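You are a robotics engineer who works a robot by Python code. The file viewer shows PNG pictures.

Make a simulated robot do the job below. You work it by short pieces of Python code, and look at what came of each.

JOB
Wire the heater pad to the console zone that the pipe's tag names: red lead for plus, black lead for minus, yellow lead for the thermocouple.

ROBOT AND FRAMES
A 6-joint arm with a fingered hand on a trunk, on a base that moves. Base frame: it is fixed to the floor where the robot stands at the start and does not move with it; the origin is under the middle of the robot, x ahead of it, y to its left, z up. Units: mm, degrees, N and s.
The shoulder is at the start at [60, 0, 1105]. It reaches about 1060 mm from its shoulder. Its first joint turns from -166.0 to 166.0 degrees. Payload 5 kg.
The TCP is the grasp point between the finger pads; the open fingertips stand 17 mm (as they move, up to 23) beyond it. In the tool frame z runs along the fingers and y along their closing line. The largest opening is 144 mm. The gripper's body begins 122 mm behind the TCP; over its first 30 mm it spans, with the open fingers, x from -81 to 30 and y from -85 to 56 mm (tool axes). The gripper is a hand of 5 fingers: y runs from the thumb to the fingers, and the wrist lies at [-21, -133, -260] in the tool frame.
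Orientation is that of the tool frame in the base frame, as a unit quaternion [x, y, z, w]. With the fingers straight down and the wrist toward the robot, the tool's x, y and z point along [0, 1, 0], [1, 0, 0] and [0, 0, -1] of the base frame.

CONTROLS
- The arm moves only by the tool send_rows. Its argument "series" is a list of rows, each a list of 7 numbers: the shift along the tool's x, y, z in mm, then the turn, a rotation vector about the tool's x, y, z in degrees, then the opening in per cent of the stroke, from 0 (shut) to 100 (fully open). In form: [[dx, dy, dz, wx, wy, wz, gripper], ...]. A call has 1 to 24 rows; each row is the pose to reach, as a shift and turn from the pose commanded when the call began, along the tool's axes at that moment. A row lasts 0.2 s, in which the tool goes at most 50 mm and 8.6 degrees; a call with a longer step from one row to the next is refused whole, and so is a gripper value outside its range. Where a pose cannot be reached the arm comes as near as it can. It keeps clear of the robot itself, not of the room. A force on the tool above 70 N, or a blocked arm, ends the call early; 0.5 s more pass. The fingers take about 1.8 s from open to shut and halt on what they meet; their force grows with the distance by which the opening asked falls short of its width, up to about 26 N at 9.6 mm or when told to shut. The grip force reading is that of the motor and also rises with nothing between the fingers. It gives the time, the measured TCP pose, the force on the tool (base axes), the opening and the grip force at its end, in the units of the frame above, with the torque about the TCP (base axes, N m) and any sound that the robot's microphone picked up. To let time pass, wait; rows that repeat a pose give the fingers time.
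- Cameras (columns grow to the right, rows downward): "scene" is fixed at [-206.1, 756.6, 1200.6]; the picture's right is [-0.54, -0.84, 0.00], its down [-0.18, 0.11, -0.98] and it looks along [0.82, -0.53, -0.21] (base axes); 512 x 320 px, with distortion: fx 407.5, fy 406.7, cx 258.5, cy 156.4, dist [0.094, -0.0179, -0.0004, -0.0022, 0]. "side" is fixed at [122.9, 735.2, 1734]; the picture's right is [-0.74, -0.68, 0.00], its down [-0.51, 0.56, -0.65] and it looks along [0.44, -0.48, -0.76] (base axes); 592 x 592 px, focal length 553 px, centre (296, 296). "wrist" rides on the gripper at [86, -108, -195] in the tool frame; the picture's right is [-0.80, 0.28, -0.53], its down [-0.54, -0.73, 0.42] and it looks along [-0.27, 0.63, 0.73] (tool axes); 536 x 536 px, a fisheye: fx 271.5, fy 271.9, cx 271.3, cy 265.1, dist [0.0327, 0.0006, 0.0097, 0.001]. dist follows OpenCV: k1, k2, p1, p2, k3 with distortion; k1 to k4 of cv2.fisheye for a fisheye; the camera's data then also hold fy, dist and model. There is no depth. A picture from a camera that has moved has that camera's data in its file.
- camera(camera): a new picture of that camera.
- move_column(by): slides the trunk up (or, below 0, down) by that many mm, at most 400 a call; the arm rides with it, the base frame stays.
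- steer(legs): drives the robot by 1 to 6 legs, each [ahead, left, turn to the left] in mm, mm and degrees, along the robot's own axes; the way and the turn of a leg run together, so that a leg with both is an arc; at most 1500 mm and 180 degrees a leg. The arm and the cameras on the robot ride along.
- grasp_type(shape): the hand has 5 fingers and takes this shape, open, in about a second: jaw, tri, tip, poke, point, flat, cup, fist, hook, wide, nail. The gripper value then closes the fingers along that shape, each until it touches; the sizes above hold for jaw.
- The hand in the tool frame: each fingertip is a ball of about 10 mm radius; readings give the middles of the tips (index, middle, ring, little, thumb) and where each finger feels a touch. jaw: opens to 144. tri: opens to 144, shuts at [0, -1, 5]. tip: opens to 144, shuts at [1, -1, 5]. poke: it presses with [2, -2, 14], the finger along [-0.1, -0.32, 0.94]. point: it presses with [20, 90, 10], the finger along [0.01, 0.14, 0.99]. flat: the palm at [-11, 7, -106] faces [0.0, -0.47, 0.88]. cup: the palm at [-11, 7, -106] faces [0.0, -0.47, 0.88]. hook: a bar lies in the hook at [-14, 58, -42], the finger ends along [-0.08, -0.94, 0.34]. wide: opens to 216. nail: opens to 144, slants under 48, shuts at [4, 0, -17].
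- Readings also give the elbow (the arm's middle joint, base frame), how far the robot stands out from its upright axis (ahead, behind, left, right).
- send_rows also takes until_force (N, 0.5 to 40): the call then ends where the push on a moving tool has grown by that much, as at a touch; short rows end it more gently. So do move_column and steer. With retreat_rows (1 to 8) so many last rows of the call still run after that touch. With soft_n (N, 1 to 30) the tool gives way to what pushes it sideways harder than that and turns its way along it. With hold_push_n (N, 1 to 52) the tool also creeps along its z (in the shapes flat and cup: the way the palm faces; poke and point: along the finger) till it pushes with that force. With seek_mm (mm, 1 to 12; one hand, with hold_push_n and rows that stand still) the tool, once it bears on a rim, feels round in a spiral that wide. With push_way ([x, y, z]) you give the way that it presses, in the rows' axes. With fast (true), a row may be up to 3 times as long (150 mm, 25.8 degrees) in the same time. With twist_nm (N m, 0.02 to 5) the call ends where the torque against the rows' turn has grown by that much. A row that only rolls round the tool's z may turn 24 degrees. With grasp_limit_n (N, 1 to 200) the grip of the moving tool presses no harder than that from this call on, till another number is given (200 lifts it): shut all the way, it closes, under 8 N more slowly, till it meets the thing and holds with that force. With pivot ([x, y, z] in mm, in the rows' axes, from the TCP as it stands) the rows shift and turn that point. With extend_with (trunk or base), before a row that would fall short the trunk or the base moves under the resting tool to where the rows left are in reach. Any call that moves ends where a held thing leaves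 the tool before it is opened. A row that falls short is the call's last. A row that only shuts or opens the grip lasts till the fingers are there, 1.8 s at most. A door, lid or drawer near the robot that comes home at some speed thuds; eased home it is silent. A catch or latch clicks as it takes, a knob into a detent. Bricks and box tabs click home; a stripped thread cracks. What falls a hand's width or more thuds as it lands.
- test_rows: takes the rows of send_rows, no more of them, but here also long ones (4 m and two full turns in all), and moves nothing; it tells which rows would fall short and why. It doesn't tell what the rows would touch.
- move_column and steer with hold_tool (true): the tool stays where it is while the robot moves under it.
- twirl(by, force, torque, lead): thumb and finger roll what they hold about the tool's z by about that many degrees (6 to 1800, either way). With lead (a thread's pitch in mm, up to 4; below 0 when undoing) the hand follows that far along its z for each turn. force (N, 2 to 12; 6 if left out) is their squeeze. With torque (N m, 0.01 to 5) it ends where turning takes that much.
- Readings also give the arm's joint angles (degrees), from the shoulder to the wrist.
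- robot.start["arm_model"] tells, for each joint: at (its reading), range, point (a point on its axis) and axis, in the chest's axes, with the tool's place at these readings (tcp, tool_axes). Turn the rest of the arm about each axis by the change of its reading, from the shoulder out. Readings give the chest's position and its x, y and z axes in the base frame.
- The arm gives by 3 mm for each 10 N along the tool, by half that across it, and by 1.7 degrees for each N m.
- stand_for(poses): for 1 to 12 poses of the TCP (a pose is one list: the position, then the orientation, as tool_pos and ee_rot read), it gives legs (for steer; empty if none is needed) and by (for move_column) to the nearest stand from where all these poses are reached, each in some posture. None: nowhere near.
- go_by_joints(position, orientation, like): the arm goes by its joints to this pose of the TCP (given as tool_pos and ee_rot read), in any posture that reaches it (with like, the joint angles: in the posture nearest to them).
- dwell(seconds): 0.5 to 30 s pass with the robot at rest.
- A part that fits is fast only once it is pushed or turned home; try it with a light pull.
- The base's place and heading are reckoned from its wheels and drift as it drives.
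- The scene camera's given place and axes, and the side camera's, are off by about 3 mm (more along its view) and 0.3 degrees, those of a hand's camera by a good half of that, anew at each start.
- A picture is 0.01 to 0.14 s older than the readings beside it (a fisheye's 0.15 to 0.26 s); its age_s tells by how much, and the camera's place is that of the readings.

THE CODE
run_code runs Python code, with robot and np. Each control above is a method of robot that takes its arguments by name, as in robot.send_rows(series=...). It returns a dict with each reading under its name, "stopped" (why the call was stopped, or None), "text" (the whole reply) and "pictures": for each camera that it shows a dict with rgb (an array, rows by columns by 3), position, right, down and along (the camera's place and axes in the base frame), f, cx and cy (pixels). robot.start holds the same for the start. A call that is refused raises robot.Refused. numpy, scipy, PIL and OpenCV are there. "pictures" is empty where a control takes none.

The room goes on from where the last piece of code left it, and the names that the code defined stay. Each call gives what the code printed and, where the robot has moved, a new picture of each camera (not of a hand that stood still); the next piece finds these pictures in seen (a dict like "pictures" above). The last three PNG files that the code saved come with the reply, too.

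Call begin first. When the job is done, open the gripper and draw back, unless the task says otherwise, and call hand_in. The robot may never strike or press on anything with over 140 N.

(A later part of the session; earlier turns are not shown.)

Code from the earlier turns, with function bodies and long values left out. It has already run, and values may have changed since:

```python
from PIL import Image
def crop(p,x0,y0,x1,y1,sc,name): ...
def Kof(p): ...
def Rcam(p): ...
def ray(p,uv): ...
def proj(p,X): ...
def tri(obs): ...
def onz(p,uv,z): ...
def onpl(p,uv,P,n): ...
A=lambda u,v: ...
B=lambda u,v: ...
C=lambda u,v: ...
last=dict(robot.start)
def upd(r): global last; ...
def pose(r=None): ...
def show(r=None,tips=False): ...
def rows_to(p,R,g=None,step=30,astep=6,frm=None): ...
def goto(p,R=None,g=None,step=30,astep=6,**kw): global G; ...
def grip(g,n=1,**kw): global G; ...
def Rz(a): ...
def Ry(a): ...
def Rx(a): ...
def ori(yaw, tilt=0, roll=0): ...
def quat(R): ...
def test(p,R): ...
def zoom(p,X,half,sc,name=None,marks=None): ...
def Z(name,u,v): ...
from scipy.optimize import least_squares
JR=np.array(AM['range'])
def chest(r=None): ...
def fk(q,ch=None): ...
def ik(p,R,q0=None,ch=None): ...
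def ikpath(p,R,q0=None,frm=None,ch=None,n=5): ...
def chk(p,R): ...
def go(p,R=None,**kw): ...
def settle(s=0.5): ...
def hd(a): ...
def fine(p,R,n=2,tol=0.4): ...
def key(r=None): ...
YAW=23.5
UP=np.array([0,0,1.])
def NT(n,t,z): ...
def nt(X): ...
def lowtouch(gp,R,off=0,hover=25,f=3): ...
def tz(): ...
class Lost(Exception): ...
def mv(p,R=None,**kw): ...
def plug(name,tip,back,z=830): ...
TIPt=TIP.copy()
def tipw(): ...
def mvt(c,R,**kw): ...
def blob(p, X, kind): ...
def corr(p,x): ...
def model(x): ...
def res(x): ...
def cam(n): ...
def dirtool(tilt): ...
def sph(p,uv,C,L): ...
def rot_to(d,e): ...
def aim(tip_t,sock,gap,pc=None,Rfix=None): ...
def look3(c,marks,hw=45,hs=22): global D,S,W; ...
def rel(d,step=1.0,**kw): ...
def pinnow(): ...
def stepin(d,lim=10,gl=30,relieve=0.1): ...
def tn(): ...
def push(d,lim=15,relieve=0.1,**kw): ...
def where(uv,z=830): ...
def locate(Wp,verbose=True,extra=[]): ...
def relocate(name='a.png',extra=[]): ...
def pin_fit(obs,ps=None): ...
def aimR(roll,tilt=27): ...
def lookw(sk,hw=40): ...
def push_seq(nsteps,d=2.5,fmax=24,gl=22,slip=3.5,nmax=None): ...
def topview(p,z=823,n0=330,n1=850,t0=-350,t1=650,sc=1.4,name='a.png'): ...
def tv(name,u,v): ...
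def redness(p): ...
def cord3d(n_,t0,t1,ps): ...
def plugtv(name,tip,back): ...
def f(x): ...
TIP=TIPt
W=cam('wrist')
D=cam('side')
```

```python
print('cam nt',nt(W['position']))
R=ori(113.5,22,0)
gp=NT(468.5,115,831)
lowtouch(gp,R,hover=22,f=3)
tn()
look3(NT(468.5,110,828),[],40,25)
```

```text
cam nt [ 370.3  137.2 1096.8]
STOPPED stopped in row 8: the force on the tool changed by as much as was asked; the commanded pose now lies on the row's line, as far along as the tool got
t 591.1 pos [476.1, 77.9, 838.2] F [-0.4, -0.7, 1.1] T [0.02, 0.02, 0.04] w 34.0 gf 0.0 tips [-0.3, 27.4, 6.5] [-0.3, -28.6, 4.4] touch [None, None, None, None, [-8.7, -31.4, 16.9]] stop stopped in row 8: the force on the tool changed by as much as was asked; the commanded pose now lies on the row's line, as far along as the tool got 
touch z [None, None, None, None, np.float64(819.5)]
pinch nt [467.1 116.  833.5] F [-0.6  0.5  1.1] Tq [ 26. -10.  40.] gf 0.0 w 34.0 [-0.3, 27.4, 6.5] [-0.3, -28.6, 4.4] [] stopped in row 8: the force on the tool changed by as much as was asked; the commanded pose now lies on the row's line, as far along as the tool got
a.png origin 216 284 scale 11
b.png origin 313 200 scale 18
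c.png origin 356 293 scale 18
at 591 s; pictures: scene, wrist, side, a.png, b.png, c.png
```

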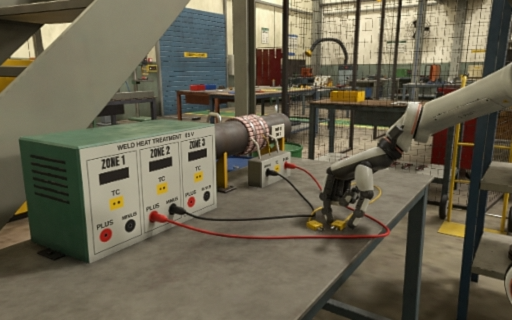

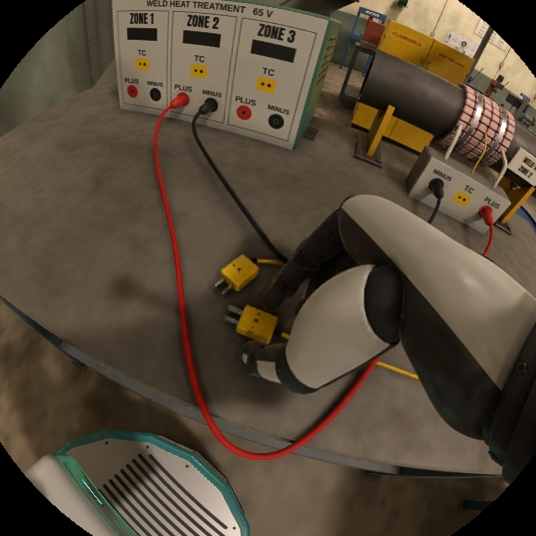

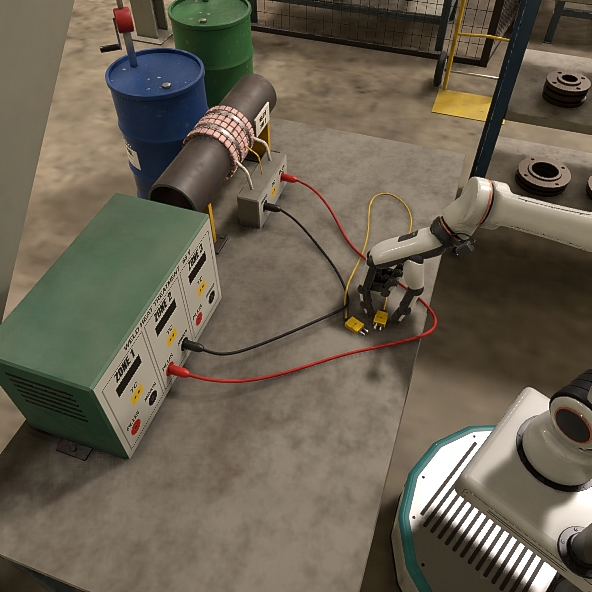

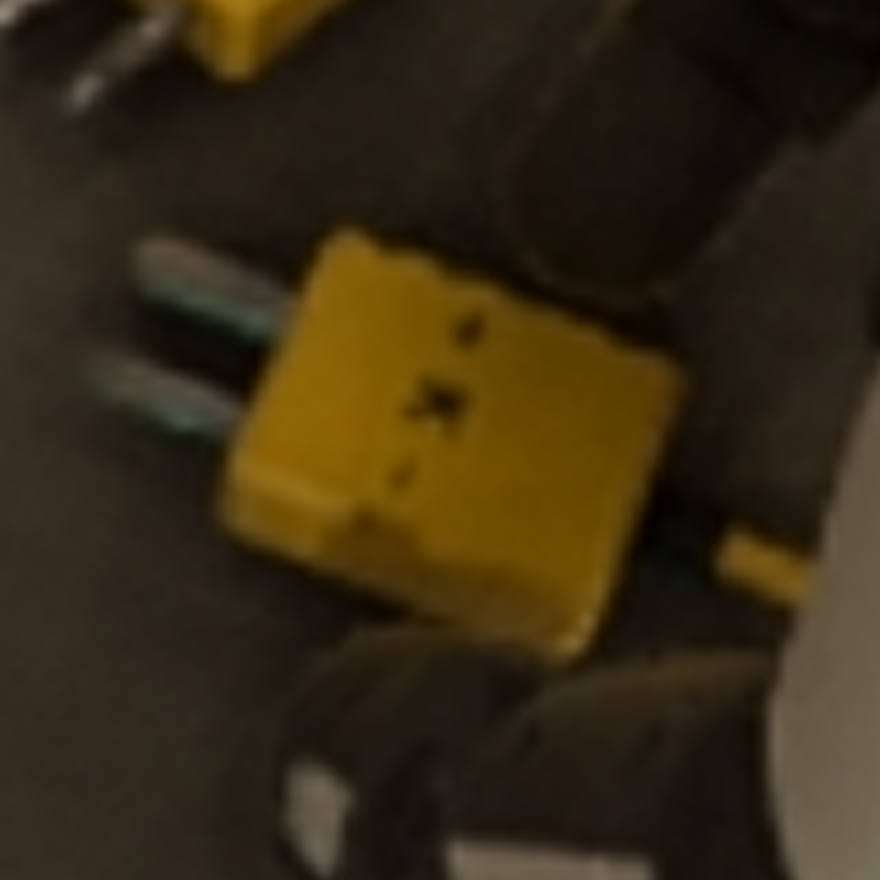

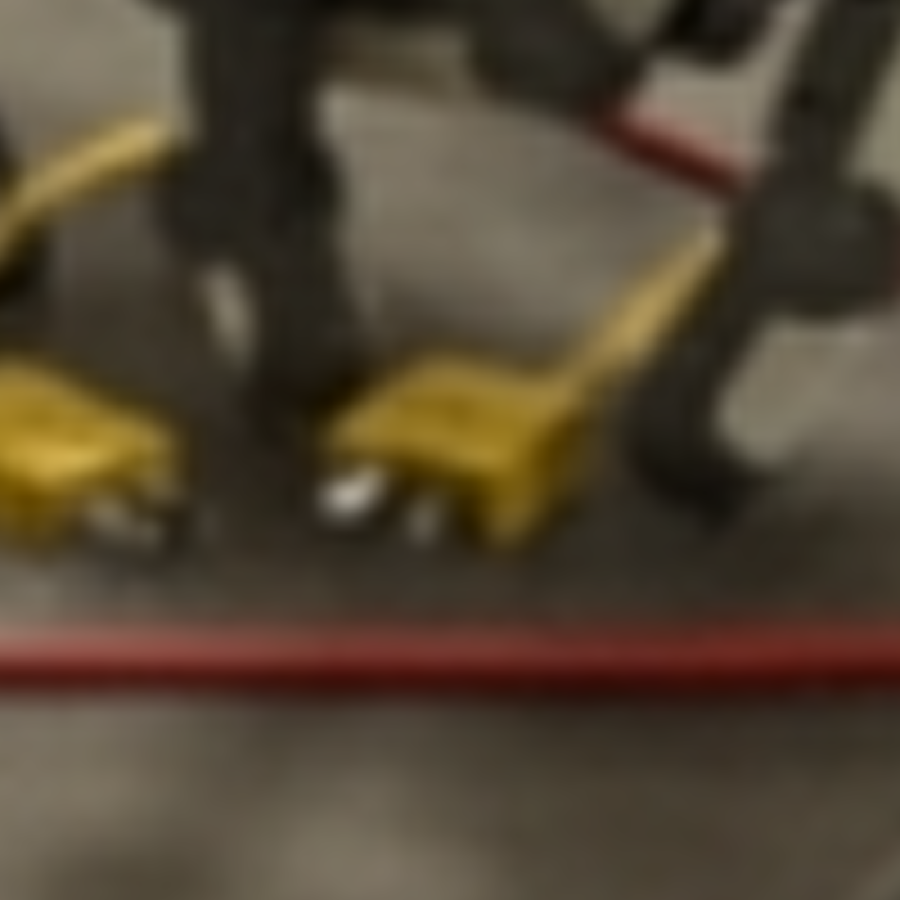

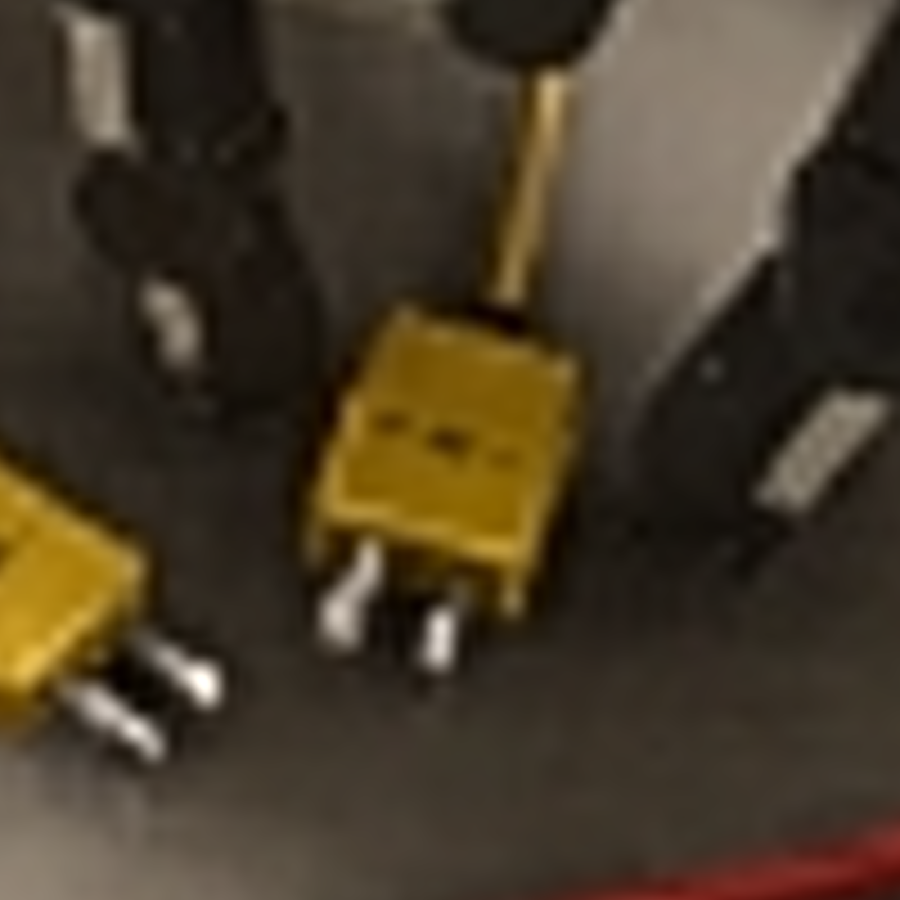

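```python
for tl in (0,6,12):
    R_=ori(YAW,tl,0);q_,e=ikpath(NT(795,384.6,872)-R_@TIP,R_,n=10);print(tl,np.round(q_),round(e,1))
rel(6*UP,step=3)
R=ori(113.5,6,0)
gp=NT(469,114.5,830)
lowtouch(gp,R,hover=12,f=3.5)
tn()
look3(NT(468.5,110,828),[],40,25)
```

```text
0 [ -6.  62.   0.  12. -70. 108.  33.] 31.3
6 [ -5.  61.   0.  12. -66. 105.  36.] 12.8
12 [ -5.  52.   0.  29. -59.  92.  49.] 0.0
STOPPED stopped in row 10: the force on the tool changed by as much as was asked; the commanded pose now lies on the row's line, as far along as the tool got
t 597.2 pos [476.5, 80.3, 837.5] F [-0.6, 0.5, 1.7] T [0.01, 0.09, -0.04] w 34.2 gf 0.1 tips [-0.3, 27.4, 6.5] [0.0, -27.8, 4.2] touch [None, None, None, None, [-7.9, -31.9, 16.9]] stop stopped in row 10: the force on the tool changed by as much as was asked; the commanded pose now lies on the row's line, as far along as the tool got 
touch z [None, None, None, None, np.float64(819.8)]
pinch nt [468.5 115.4 832.3] F [-0.4 -0.7  1.7] Tq [ 45. -79. -40.] gf 0.1 w 34.2 [-0.3, 27.4, 6.5] [0.0, -27.8, 4.2] [] stopped in row 10: the force on the tool changed by as much as was asked; the commanded pose now lies on the row's line, as far along as the tool got
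a.png origin 216 281 scale 11
b.png origin 313 200 scale 18
c.png origin 356 293 scale 18
at 597 s; pictures: scene, wrist, side, a.png, b.png, c.png
```

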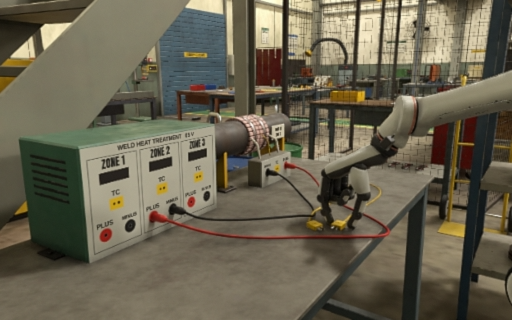

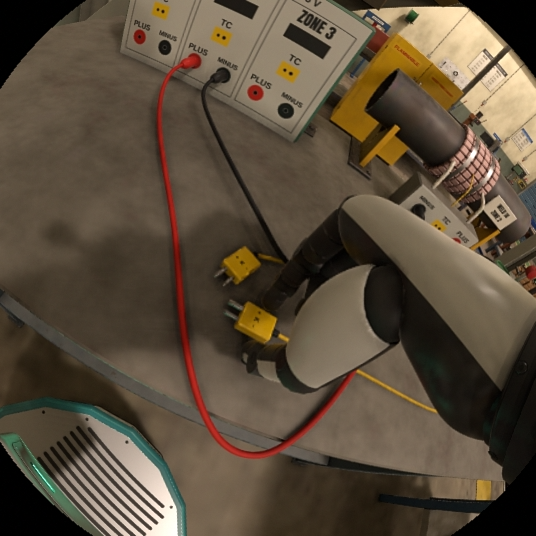

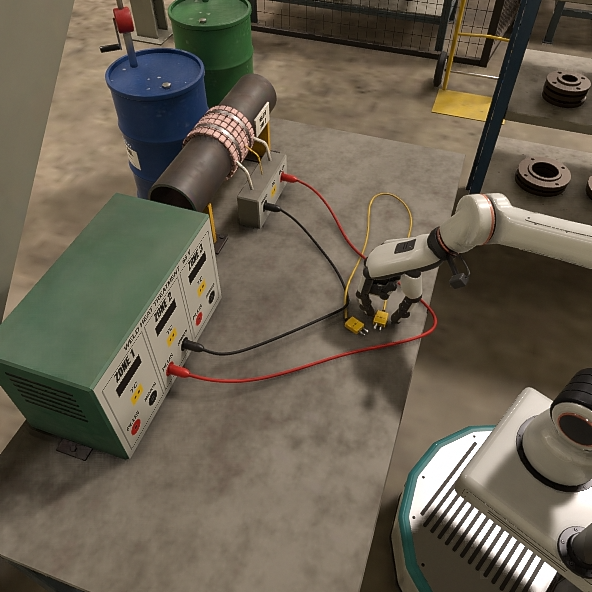

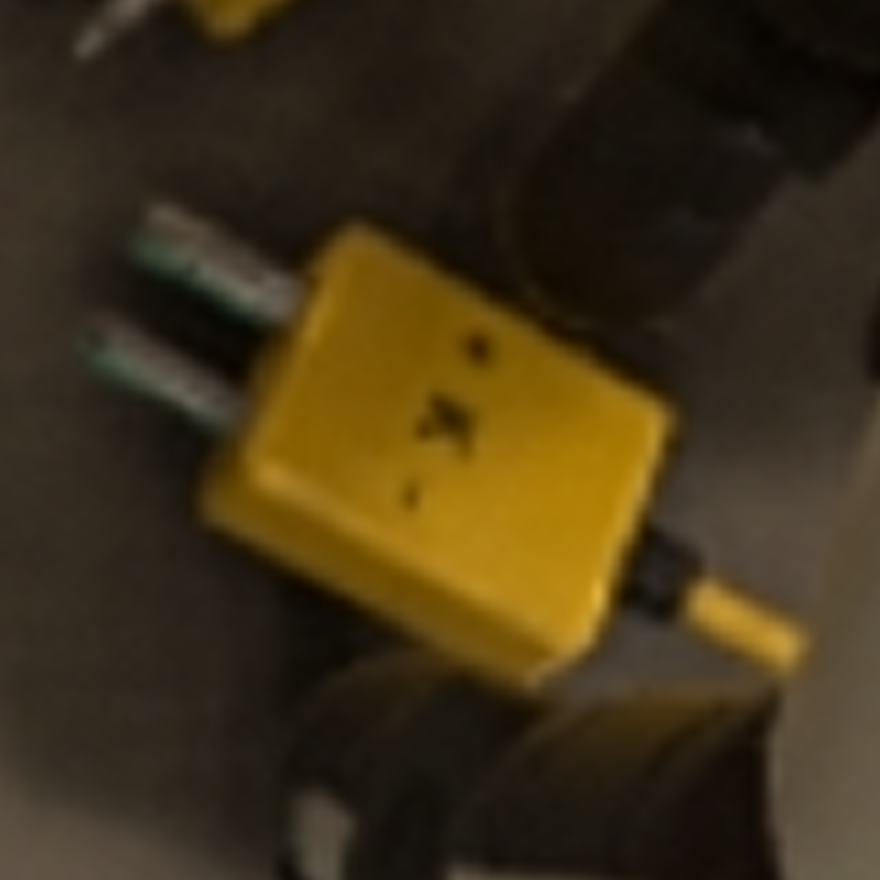

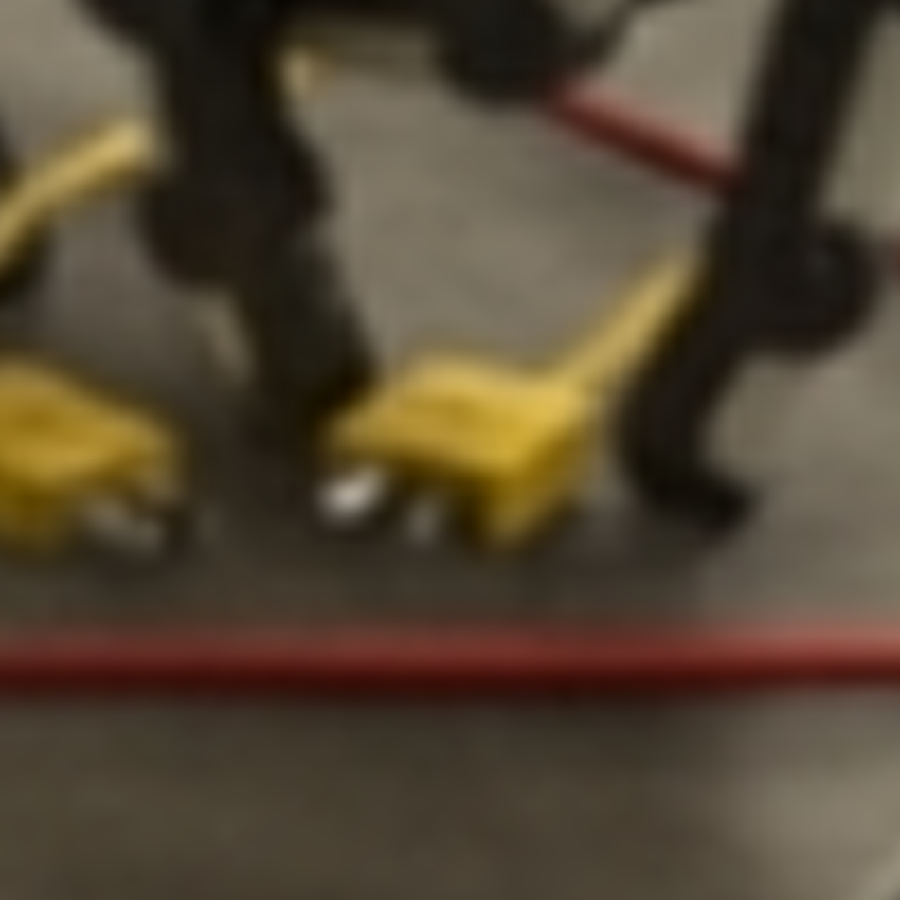

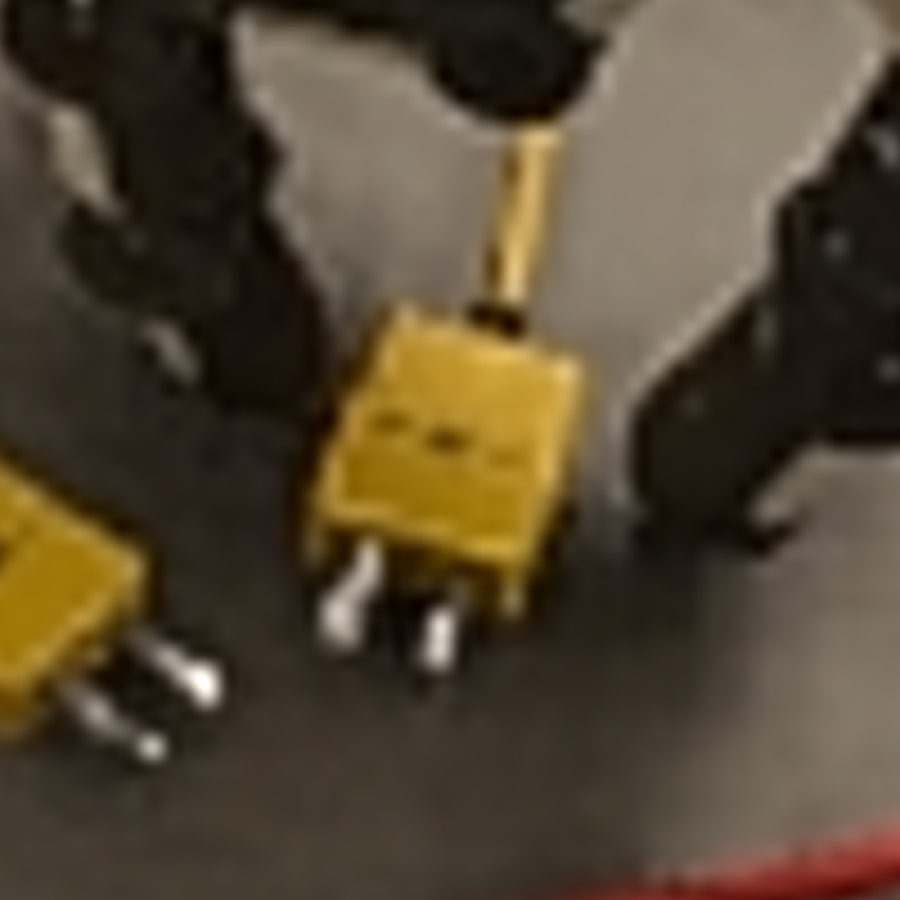

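```python
cp,cR=chest();print(cp)
path=[(113.5,(469,115,832)),(90,(520,170,850)),(60,(600,280,860)),(YAW,(720,384,872)),(YAW,(795,384.6,872))]
for dz in (100,200,270):
  for tl in (0,6,12):
    ch=(cp+dz*UP,cR);q_=np.array(last['joint angles'],float);out=[]
    for yaw,c in path:
        R_=ori(yaw,tl,0);q_,e=ikpath(NT(*c)-R_@TIP,R_,q0=q_,ch=ch,n=5);out.append((np.round(q_[[3,5]]).tolist(),round(e,1)))
    print(dz,tl,out)
```

```text
[  0.1   0.1 835.6]
100 0 [([139.0, 30.0], np.float64(0.0)), ([130.0, 26.0], np.float64(0.0)), ([108.0, 41.0], np.float64(0.0)), ([56.0, 84.0], np.float64(0.0)), ([12.0, 104.0], np.float64(8.8))]
100 6 [([138.0, 36.0], np.float64(0.0)), ([131.0, 25.0], np.float64(0.0)), ([111.0, 34.0], np.float64(0.0)), ([65.0, 73.0], np.float64(0.0)), ([34.0, 88.0], np.float64(0.0))]
100 12 [([136.0, 43.0], np.float64(0.0)), ([131.0, 28.0], np.float64(0.0)), ([114.0, 27.0], np.float64(0.0)), ([74.0, 64.0], np.float64(0.0)), ([49.0, 74.0], np.float64(0.0))]
200 0 [([145.0, 16.0], np.float64(0.0)), ([136.0, 8.0], np.float64(0.0)), ([114.0, 30.0], np.float64(0.0)), ([64.0, 73.0], np.float64(0.0)), ([28.0, 90.0], np.float64(0.0))]
200 6 [([143.0, 24.0], np.float64(0.0)), ([136.0, 8.0], np.float64(0.0)), ([117.0, 22.0], np.float64(0.0)), ([72.0, 63.0], np.float64(0.0)), ([46.0, 75.0], np.float64(0.0))]
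200 12 [([141.0, 33.0], np.float64(0.0)), ([137.0, 15.0], np.float64(0.0)), ([119.0, 13.0], np.float64(0.0)), ([80.0, 53.0], np.float64(0.0)), ([58.0, 63.0], np.float64(0.0))]
270 0 [([146.0, 18.0], np.float64(0.0)), ([137.0, 5.0], np.float64(13.8)), ([115.0, -24.0], np.float64(13.0)), ([66.0, -66.0], np.float64(0.0)), ([36.0, -80.0], np.float64(3.5))]
270 6 [([144.0, 25.0], np.float64(0.0)), ([138.0, 9.0], np.float64(0.0)), ([118.0, -16.0], np.float64(12.5)), ([74.0, -57.0], np.float64(0.0)), ([49.0, -68.0], np.float64(0.0))]
270 12 [([142.0, 31.0], np.float64(0.0)), ([138.0, 16.0], np.float64(0.0)), ([121.0, -9.0], np.float64(15.3)), ([81.0, -48.0], np.float64(0.0)), ([60.0, -57.0], np.float64(0.0))]
at 597 s; pictures: none, as the robot has not moved
```

```python
rel(20*UP,step=5)
upd(robot.move_column(by=130));print(last['stopped'],chest()[0])
R=ori(113.5,7,0)
gp=NT(469.5,114.5,830)
lowtouch(gp,R,hover=20,f=3.5)
tn()
grip(0,3,grasp_limit_n=12);key()
look3(NT(468.5,110,828),[],40,25)
```

```text
None [  0.3   0.4 965.7]
STOPPED stopped in row 9: the force on the tool changed by as much as was asked; the commanded pose now lies on the row's line, as far along as the tool got
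t 606.7 pos [477.7, 80.6, 836.4] F [-0.6, -0.3, 1.8] T [-0.06, 0.07, -0.03] w 34.8 gf 0.0 tips [-0.3, 27.4, 6.5] [-0.6, -28.8, 4.4] touch [None, None, None, None, [-8.0, -30.8, 16.5]] stop stopped in row 9: the force on the tool changed by as much as was asked; the commanded pose now lies on the row's line, as far along as the tool got 
touch z [None, None, None, None, np.float64(819.0)]
pinch nt [469.7 115.5 831.2] F [-0.7  0.   1.8] Tq [-27. -88. -30.] gf 0.0 w 34.8 [-0.3, 27.4, 6.5] [-0.6, -28.8, 4.4] [] stopped in row 9: the force on the tool changed by as much as was asked; the commanded pose now lies on the row's line, as far along as the tool got
t 608.0 pos [477.5, 80.5, 836.4] F [-0.2, -0.3, 1.9] T [-0.04, 0.0, -0.02] w 19.6 gf 12.1 tips [0.8, 18.4, 6.2] [0.0, -22.2, 3.8] touch [[1.3, 10.9, 5.6], None, None, None, [-0.9, -14.7, 6.2]] stop None 
a.png origin 214 284 scale 11
b.png origin 313 200 scale 18
c.png origin 356 293 scale 18
at 608 s; pictures: scene, wrist, side, a.png, b.png, c.png
```

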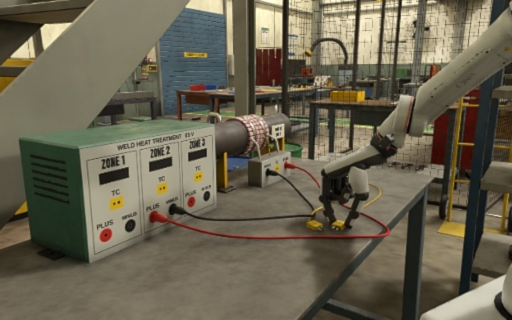

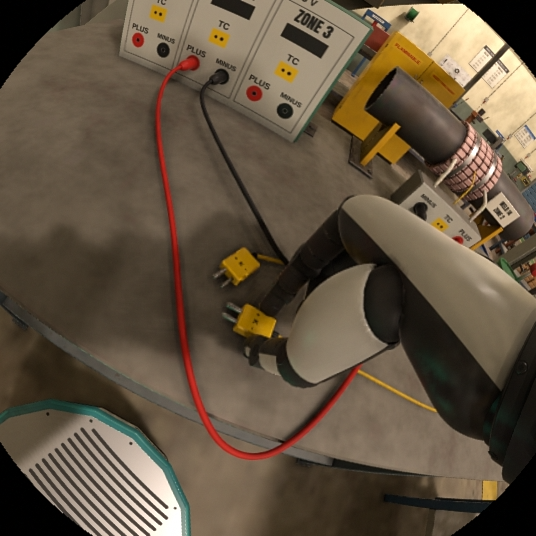

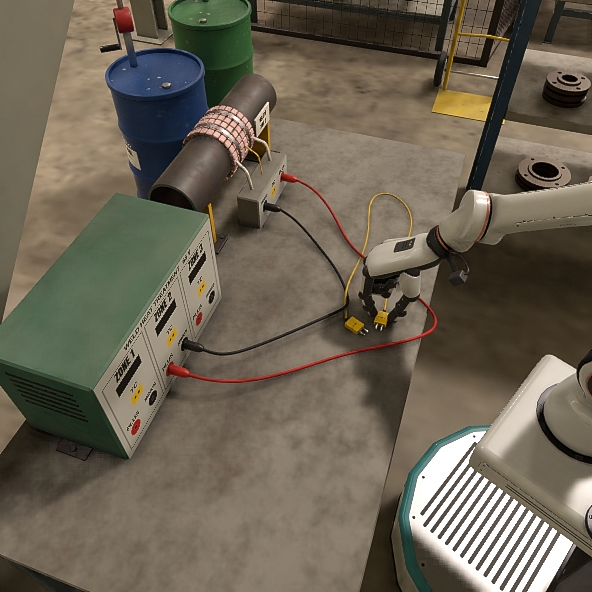

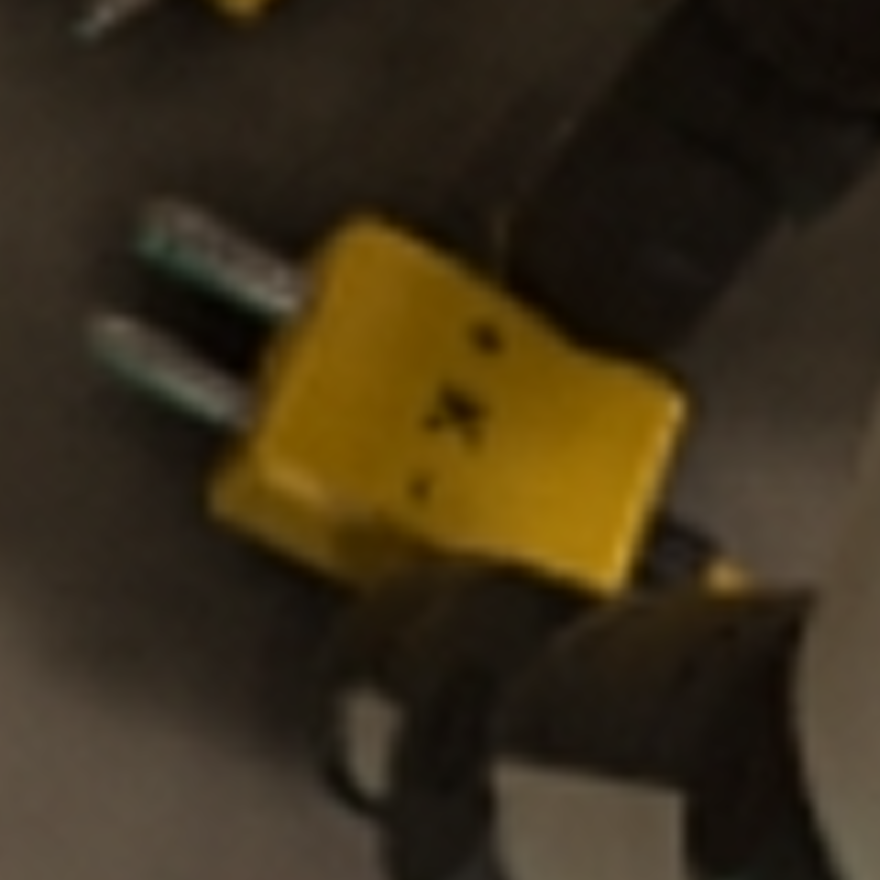

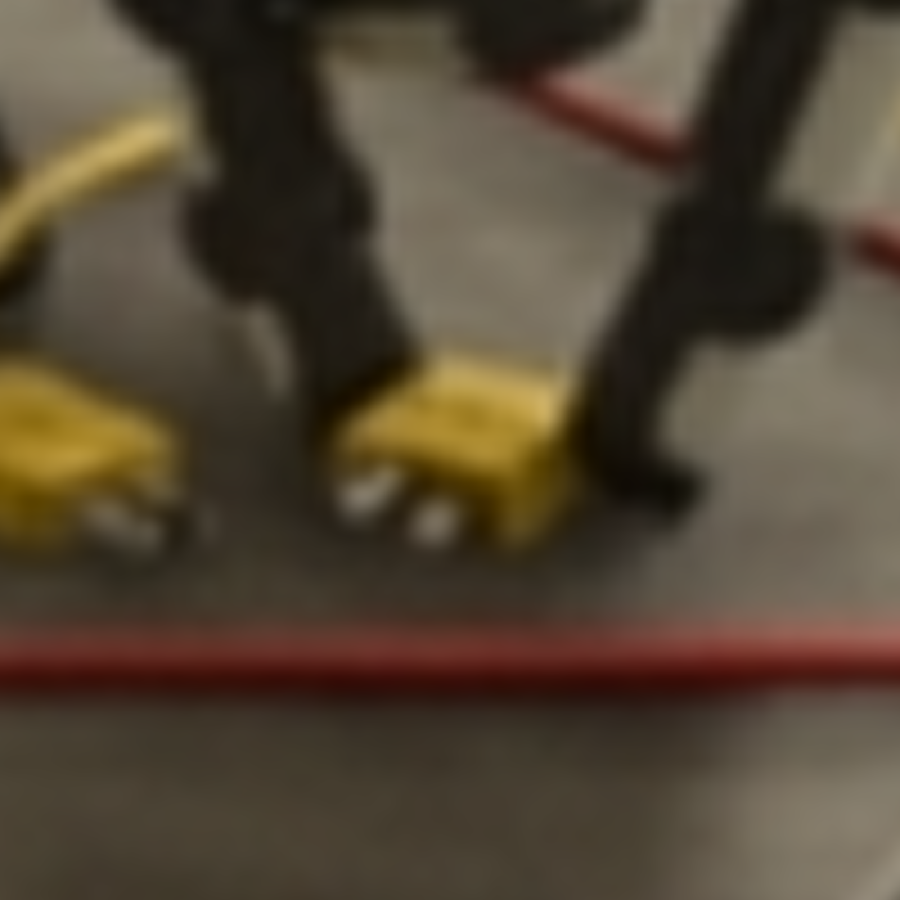

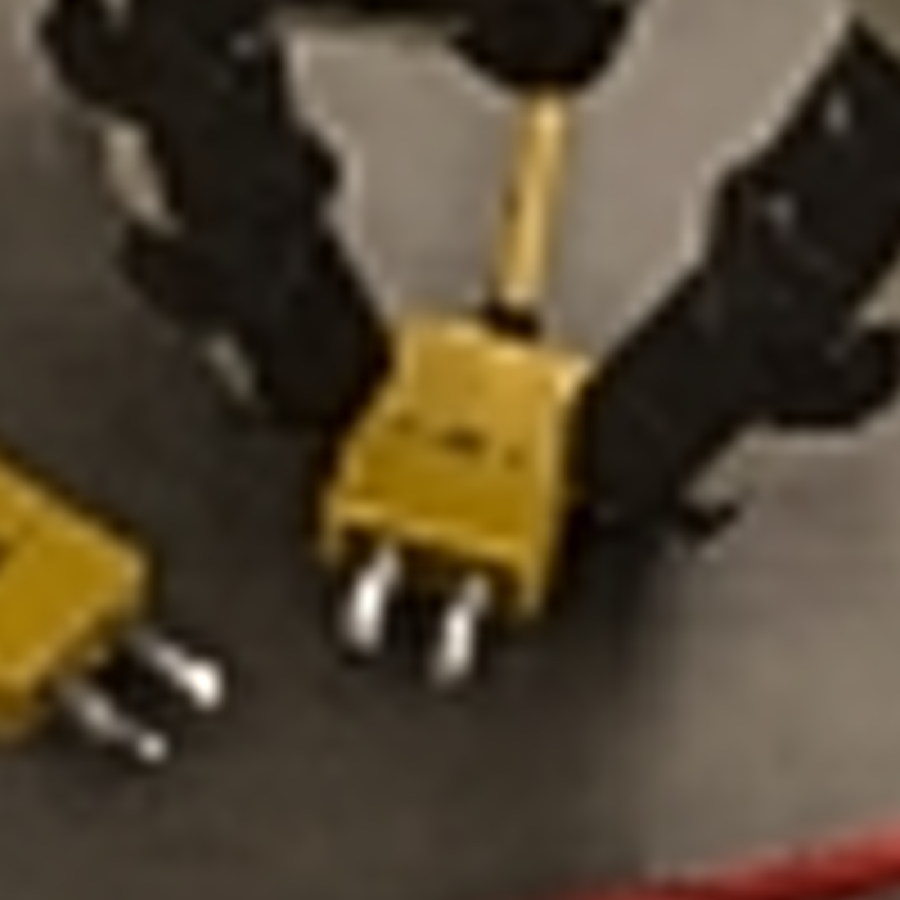

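```python
# plug frame: origin = middle of front face, x toward pins, y to the left, z up
def YP(w=25.4,L=33.5,h=13.5,pl=15,sp=11.1):
    return dict(tfr=(0,-w/2,h/2),tfl=(0,w/2,h/2),tbr=(-L,-w/2,h/2),tbl=(-L,w/2,h/2),bfl=(0,w/2,-h/2),bfr=(0,-w/2,-h/2),bbl=(-L,w/2,-h/2),pr=(pl,-sp/2,0),pl=(pl,sp/2,0))
obs0=[('a.png','tfr',352,210),('a.png','tfl',248,466),('a.png','tbr',698,393),('a.png','tbl',618,606),('a.png','bfl',200,507),('a.png','pr',140,222),('a.png','pl',88,328),
      ('c.png','tfr',325,503),('c.png','tfl',545,558),('c.png','tbl',592,360),('c.png','tbr',400,312),('c.png','pr',358,655),('c.png','pl',448,690),('c.png','bfl',533,615),('c.png','bfr',325,555)]
def f(x):
    M=YP(*x[3:8]);o=[]
    Rp=Rz(x[2]);c=np.r_[x[:2],820.5+x[5]/2]
    for nme,k,u,v in obs0:
        p,uv=Z(nme,u,v);sh=x[8:10] if nme=='c.png' else np.zeros(2)
        o+=list(proj(p,c+Rp@np.array(M[k]))+sh-uv)
    return np.array(o)
s=least_squares(f,np.r_[NT(468,95,0)[:2],113.5,25.4,33.5,13.5,15,11,0,0]);print(nt(np.r_[s.x[:2],0]),s.x[2:],np.round(s.fun,1))
a,b=pose();x=s.x
YC=b.T@(np.r_[x[:2],820.5+x[5]/2]-a);YR=b.T@Rz(x[2]);print(YC,YR)
rel(6*UP,step=1);rel(12*UP,step=2);settle();key()
look3(tipw()+8*hd(113.5),[],40,25)
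```

```text
[469.7  95.    0. ] [115.   23.3  32.2  12.   15.   10.6   1.2  -0.1] [-0.2  0.2  0.7 -0.8 -0.7 -1.  -0.2  2.   0.6 -0.5 -0.4 -0.1  0.1  0.1  0.7  0.4 -0.4  0.   0.1 -0.6 -0.2 -0.5  0.  -0.   0.1 -0.7 -0.5  0.4  0.1  1. ]
[20.2 -0.3 12.4] [[ 1.  -0.   0.1]
 [-0.  -1.  -0. ]
 [ 0.1 -0.  -1. ]]
t 611.9 pos [477.9, 80.5, 854.4] F [0.2, -0.4, 0.4] T [0.0, 0.0, 0.03] w 16.6 gf 12.1 tips [0.8, 18.4, 6.2] [1.0, -21.7, 3.9] touch [[0.6, 11.0, 5.5], None, None, None, [0.6, -14.4, 5.6]] stop None 
a.png origin 214 278 scale 11
b.png origin 313 191 scale 18
c.png origin 356 288 scale 18
at 612 s; pictures: scene, wrist, side, a.png, b.png, c.png
```

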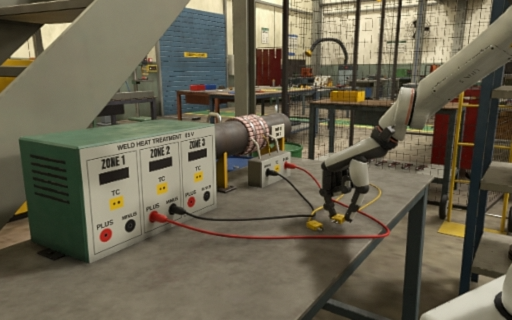

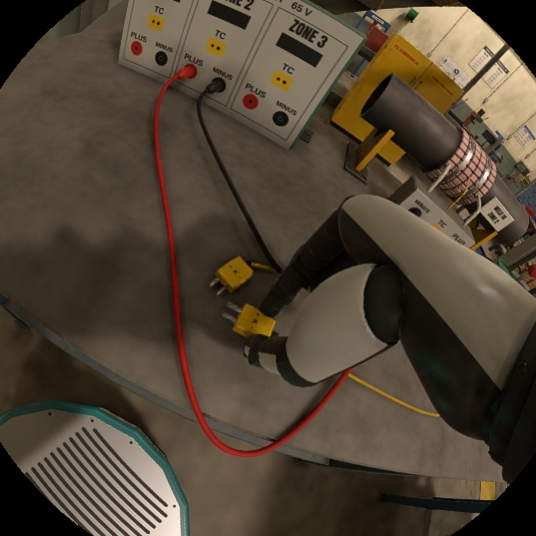

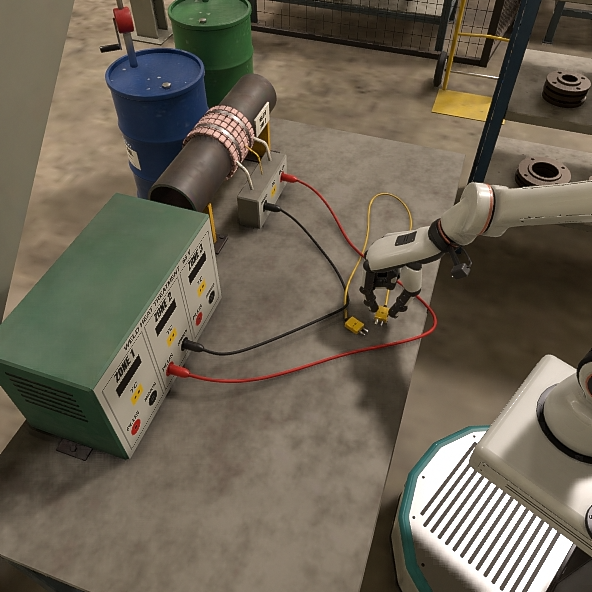

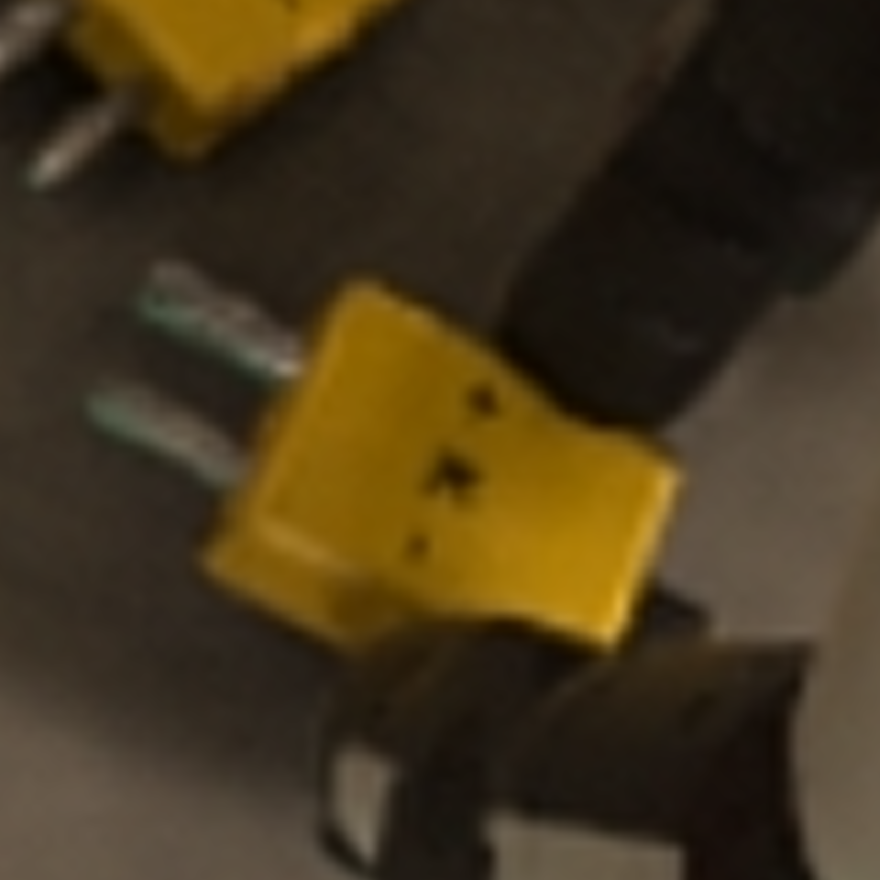

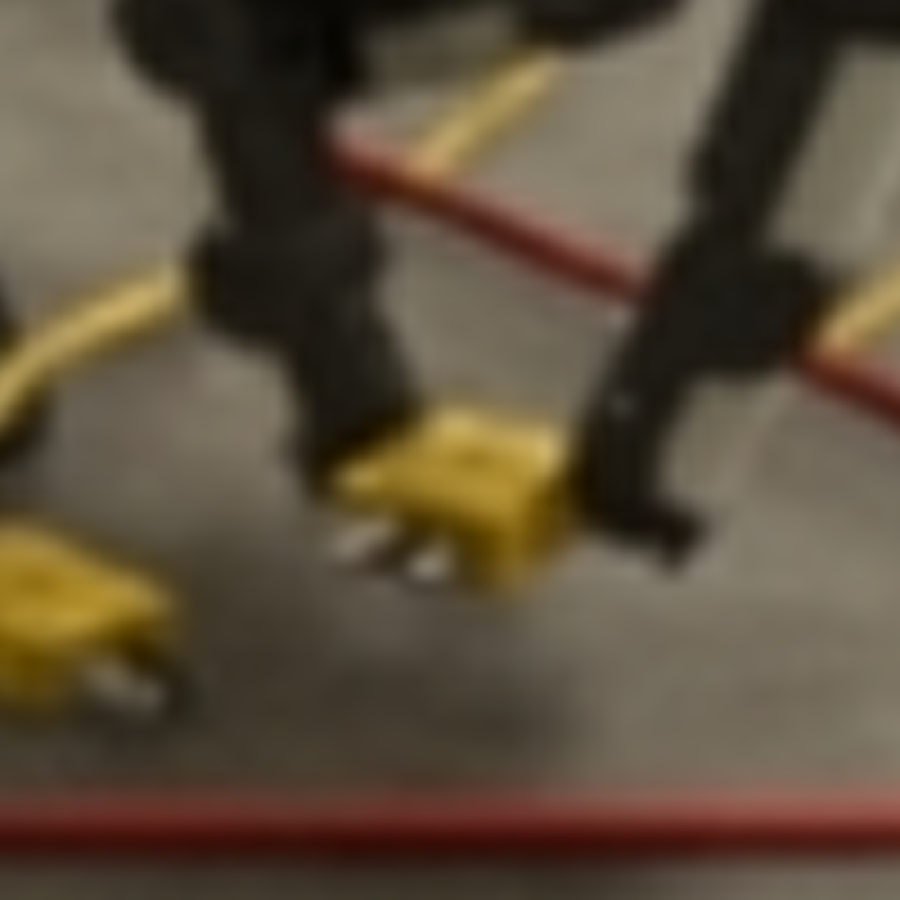

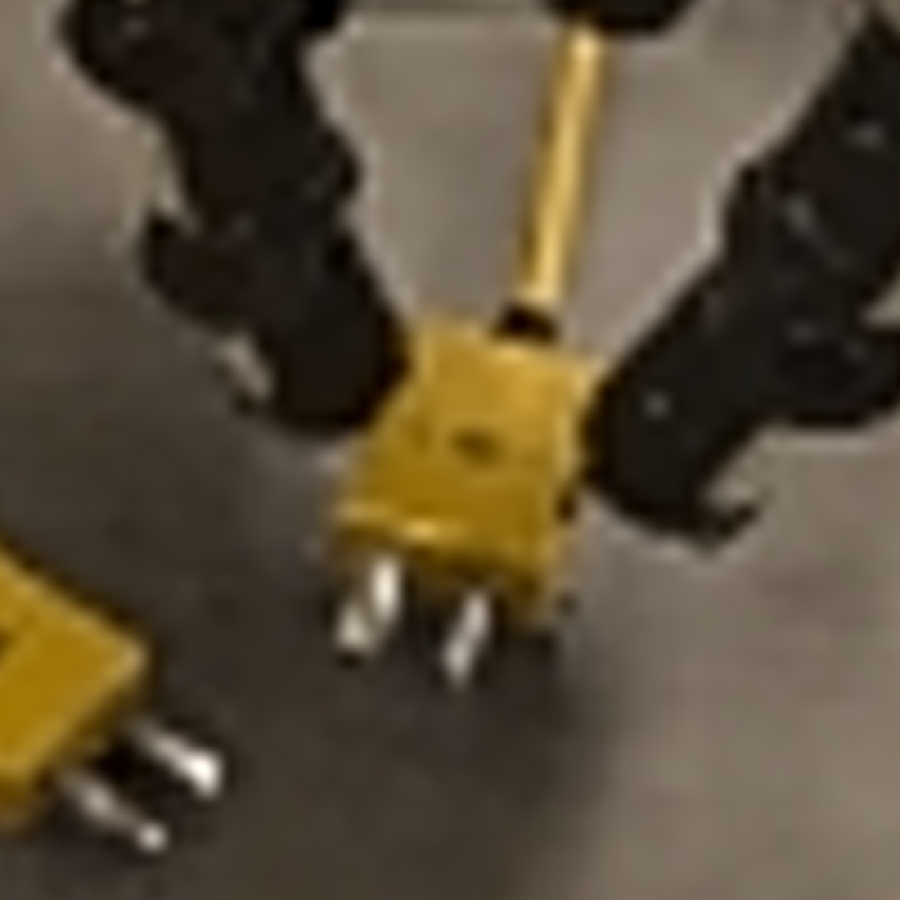

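```python
def carry(wps,tilt,f=4,step=5,astep=1.5):
    for yaw,c in wps:
        mvt(NT(*c),ori(yaw,tilt,0),step=step,astep=astep,until_force=f);tn();print('  touch',last['touch'])
        if not last['touch'] or last['touch'][0] is None or last['touch'][4] is None: raise Lost('no touch')
carry([(100,(500,135,860)),(75,(560,190,865)),(55,(620,260,868))],7)
look3(tipw()+8*hd(55),[],40,25)
```

```text
pinch nt [500.1 133.6 861.2] F [-0.2 -0.3 -0.1] Tq [ 0.  0. 20.] gf 11.7 w 16.2 [0.9, 19.1, 5.3] [1.1, -21.7, 5.2] [] None
  touch [[0.4, 11.7, 5.9], None, None, None, [0.6, -13.8, 4.8]]
pinch nt [559.1 191.1 865.1] F [-0.8  0.3 -0.8] Tq [ 13.  -5. -20.] gf 12.4 w 16.2 [0.9, 19.1, 5.3] [0.5, -21.5, 3.5] [] None
  touch [[1.2, 11.8, 5.4], None, None, None, [-0.2, -14.4, 4.3]]
pinch nt [621.  259.8 866. ] F [ 0.4 -0.2 -1. ] Tq [-26.  10.   0.] gf 12.1 w 16.2 [0.9, 19.1, 5.3] [0.1, -21.3, 5.0] [] None
  touch [[0.6, 10.7, 6.7], None, None, None, [0.2, -13.9, 4.2]]
a.png origin 212 279 scale 11
b.png origin 282 160 scale 18
c.png origin 304 217 scale 18
at 623 s; pictures: scene, wrist, side, a.png, b.png, c.png
```

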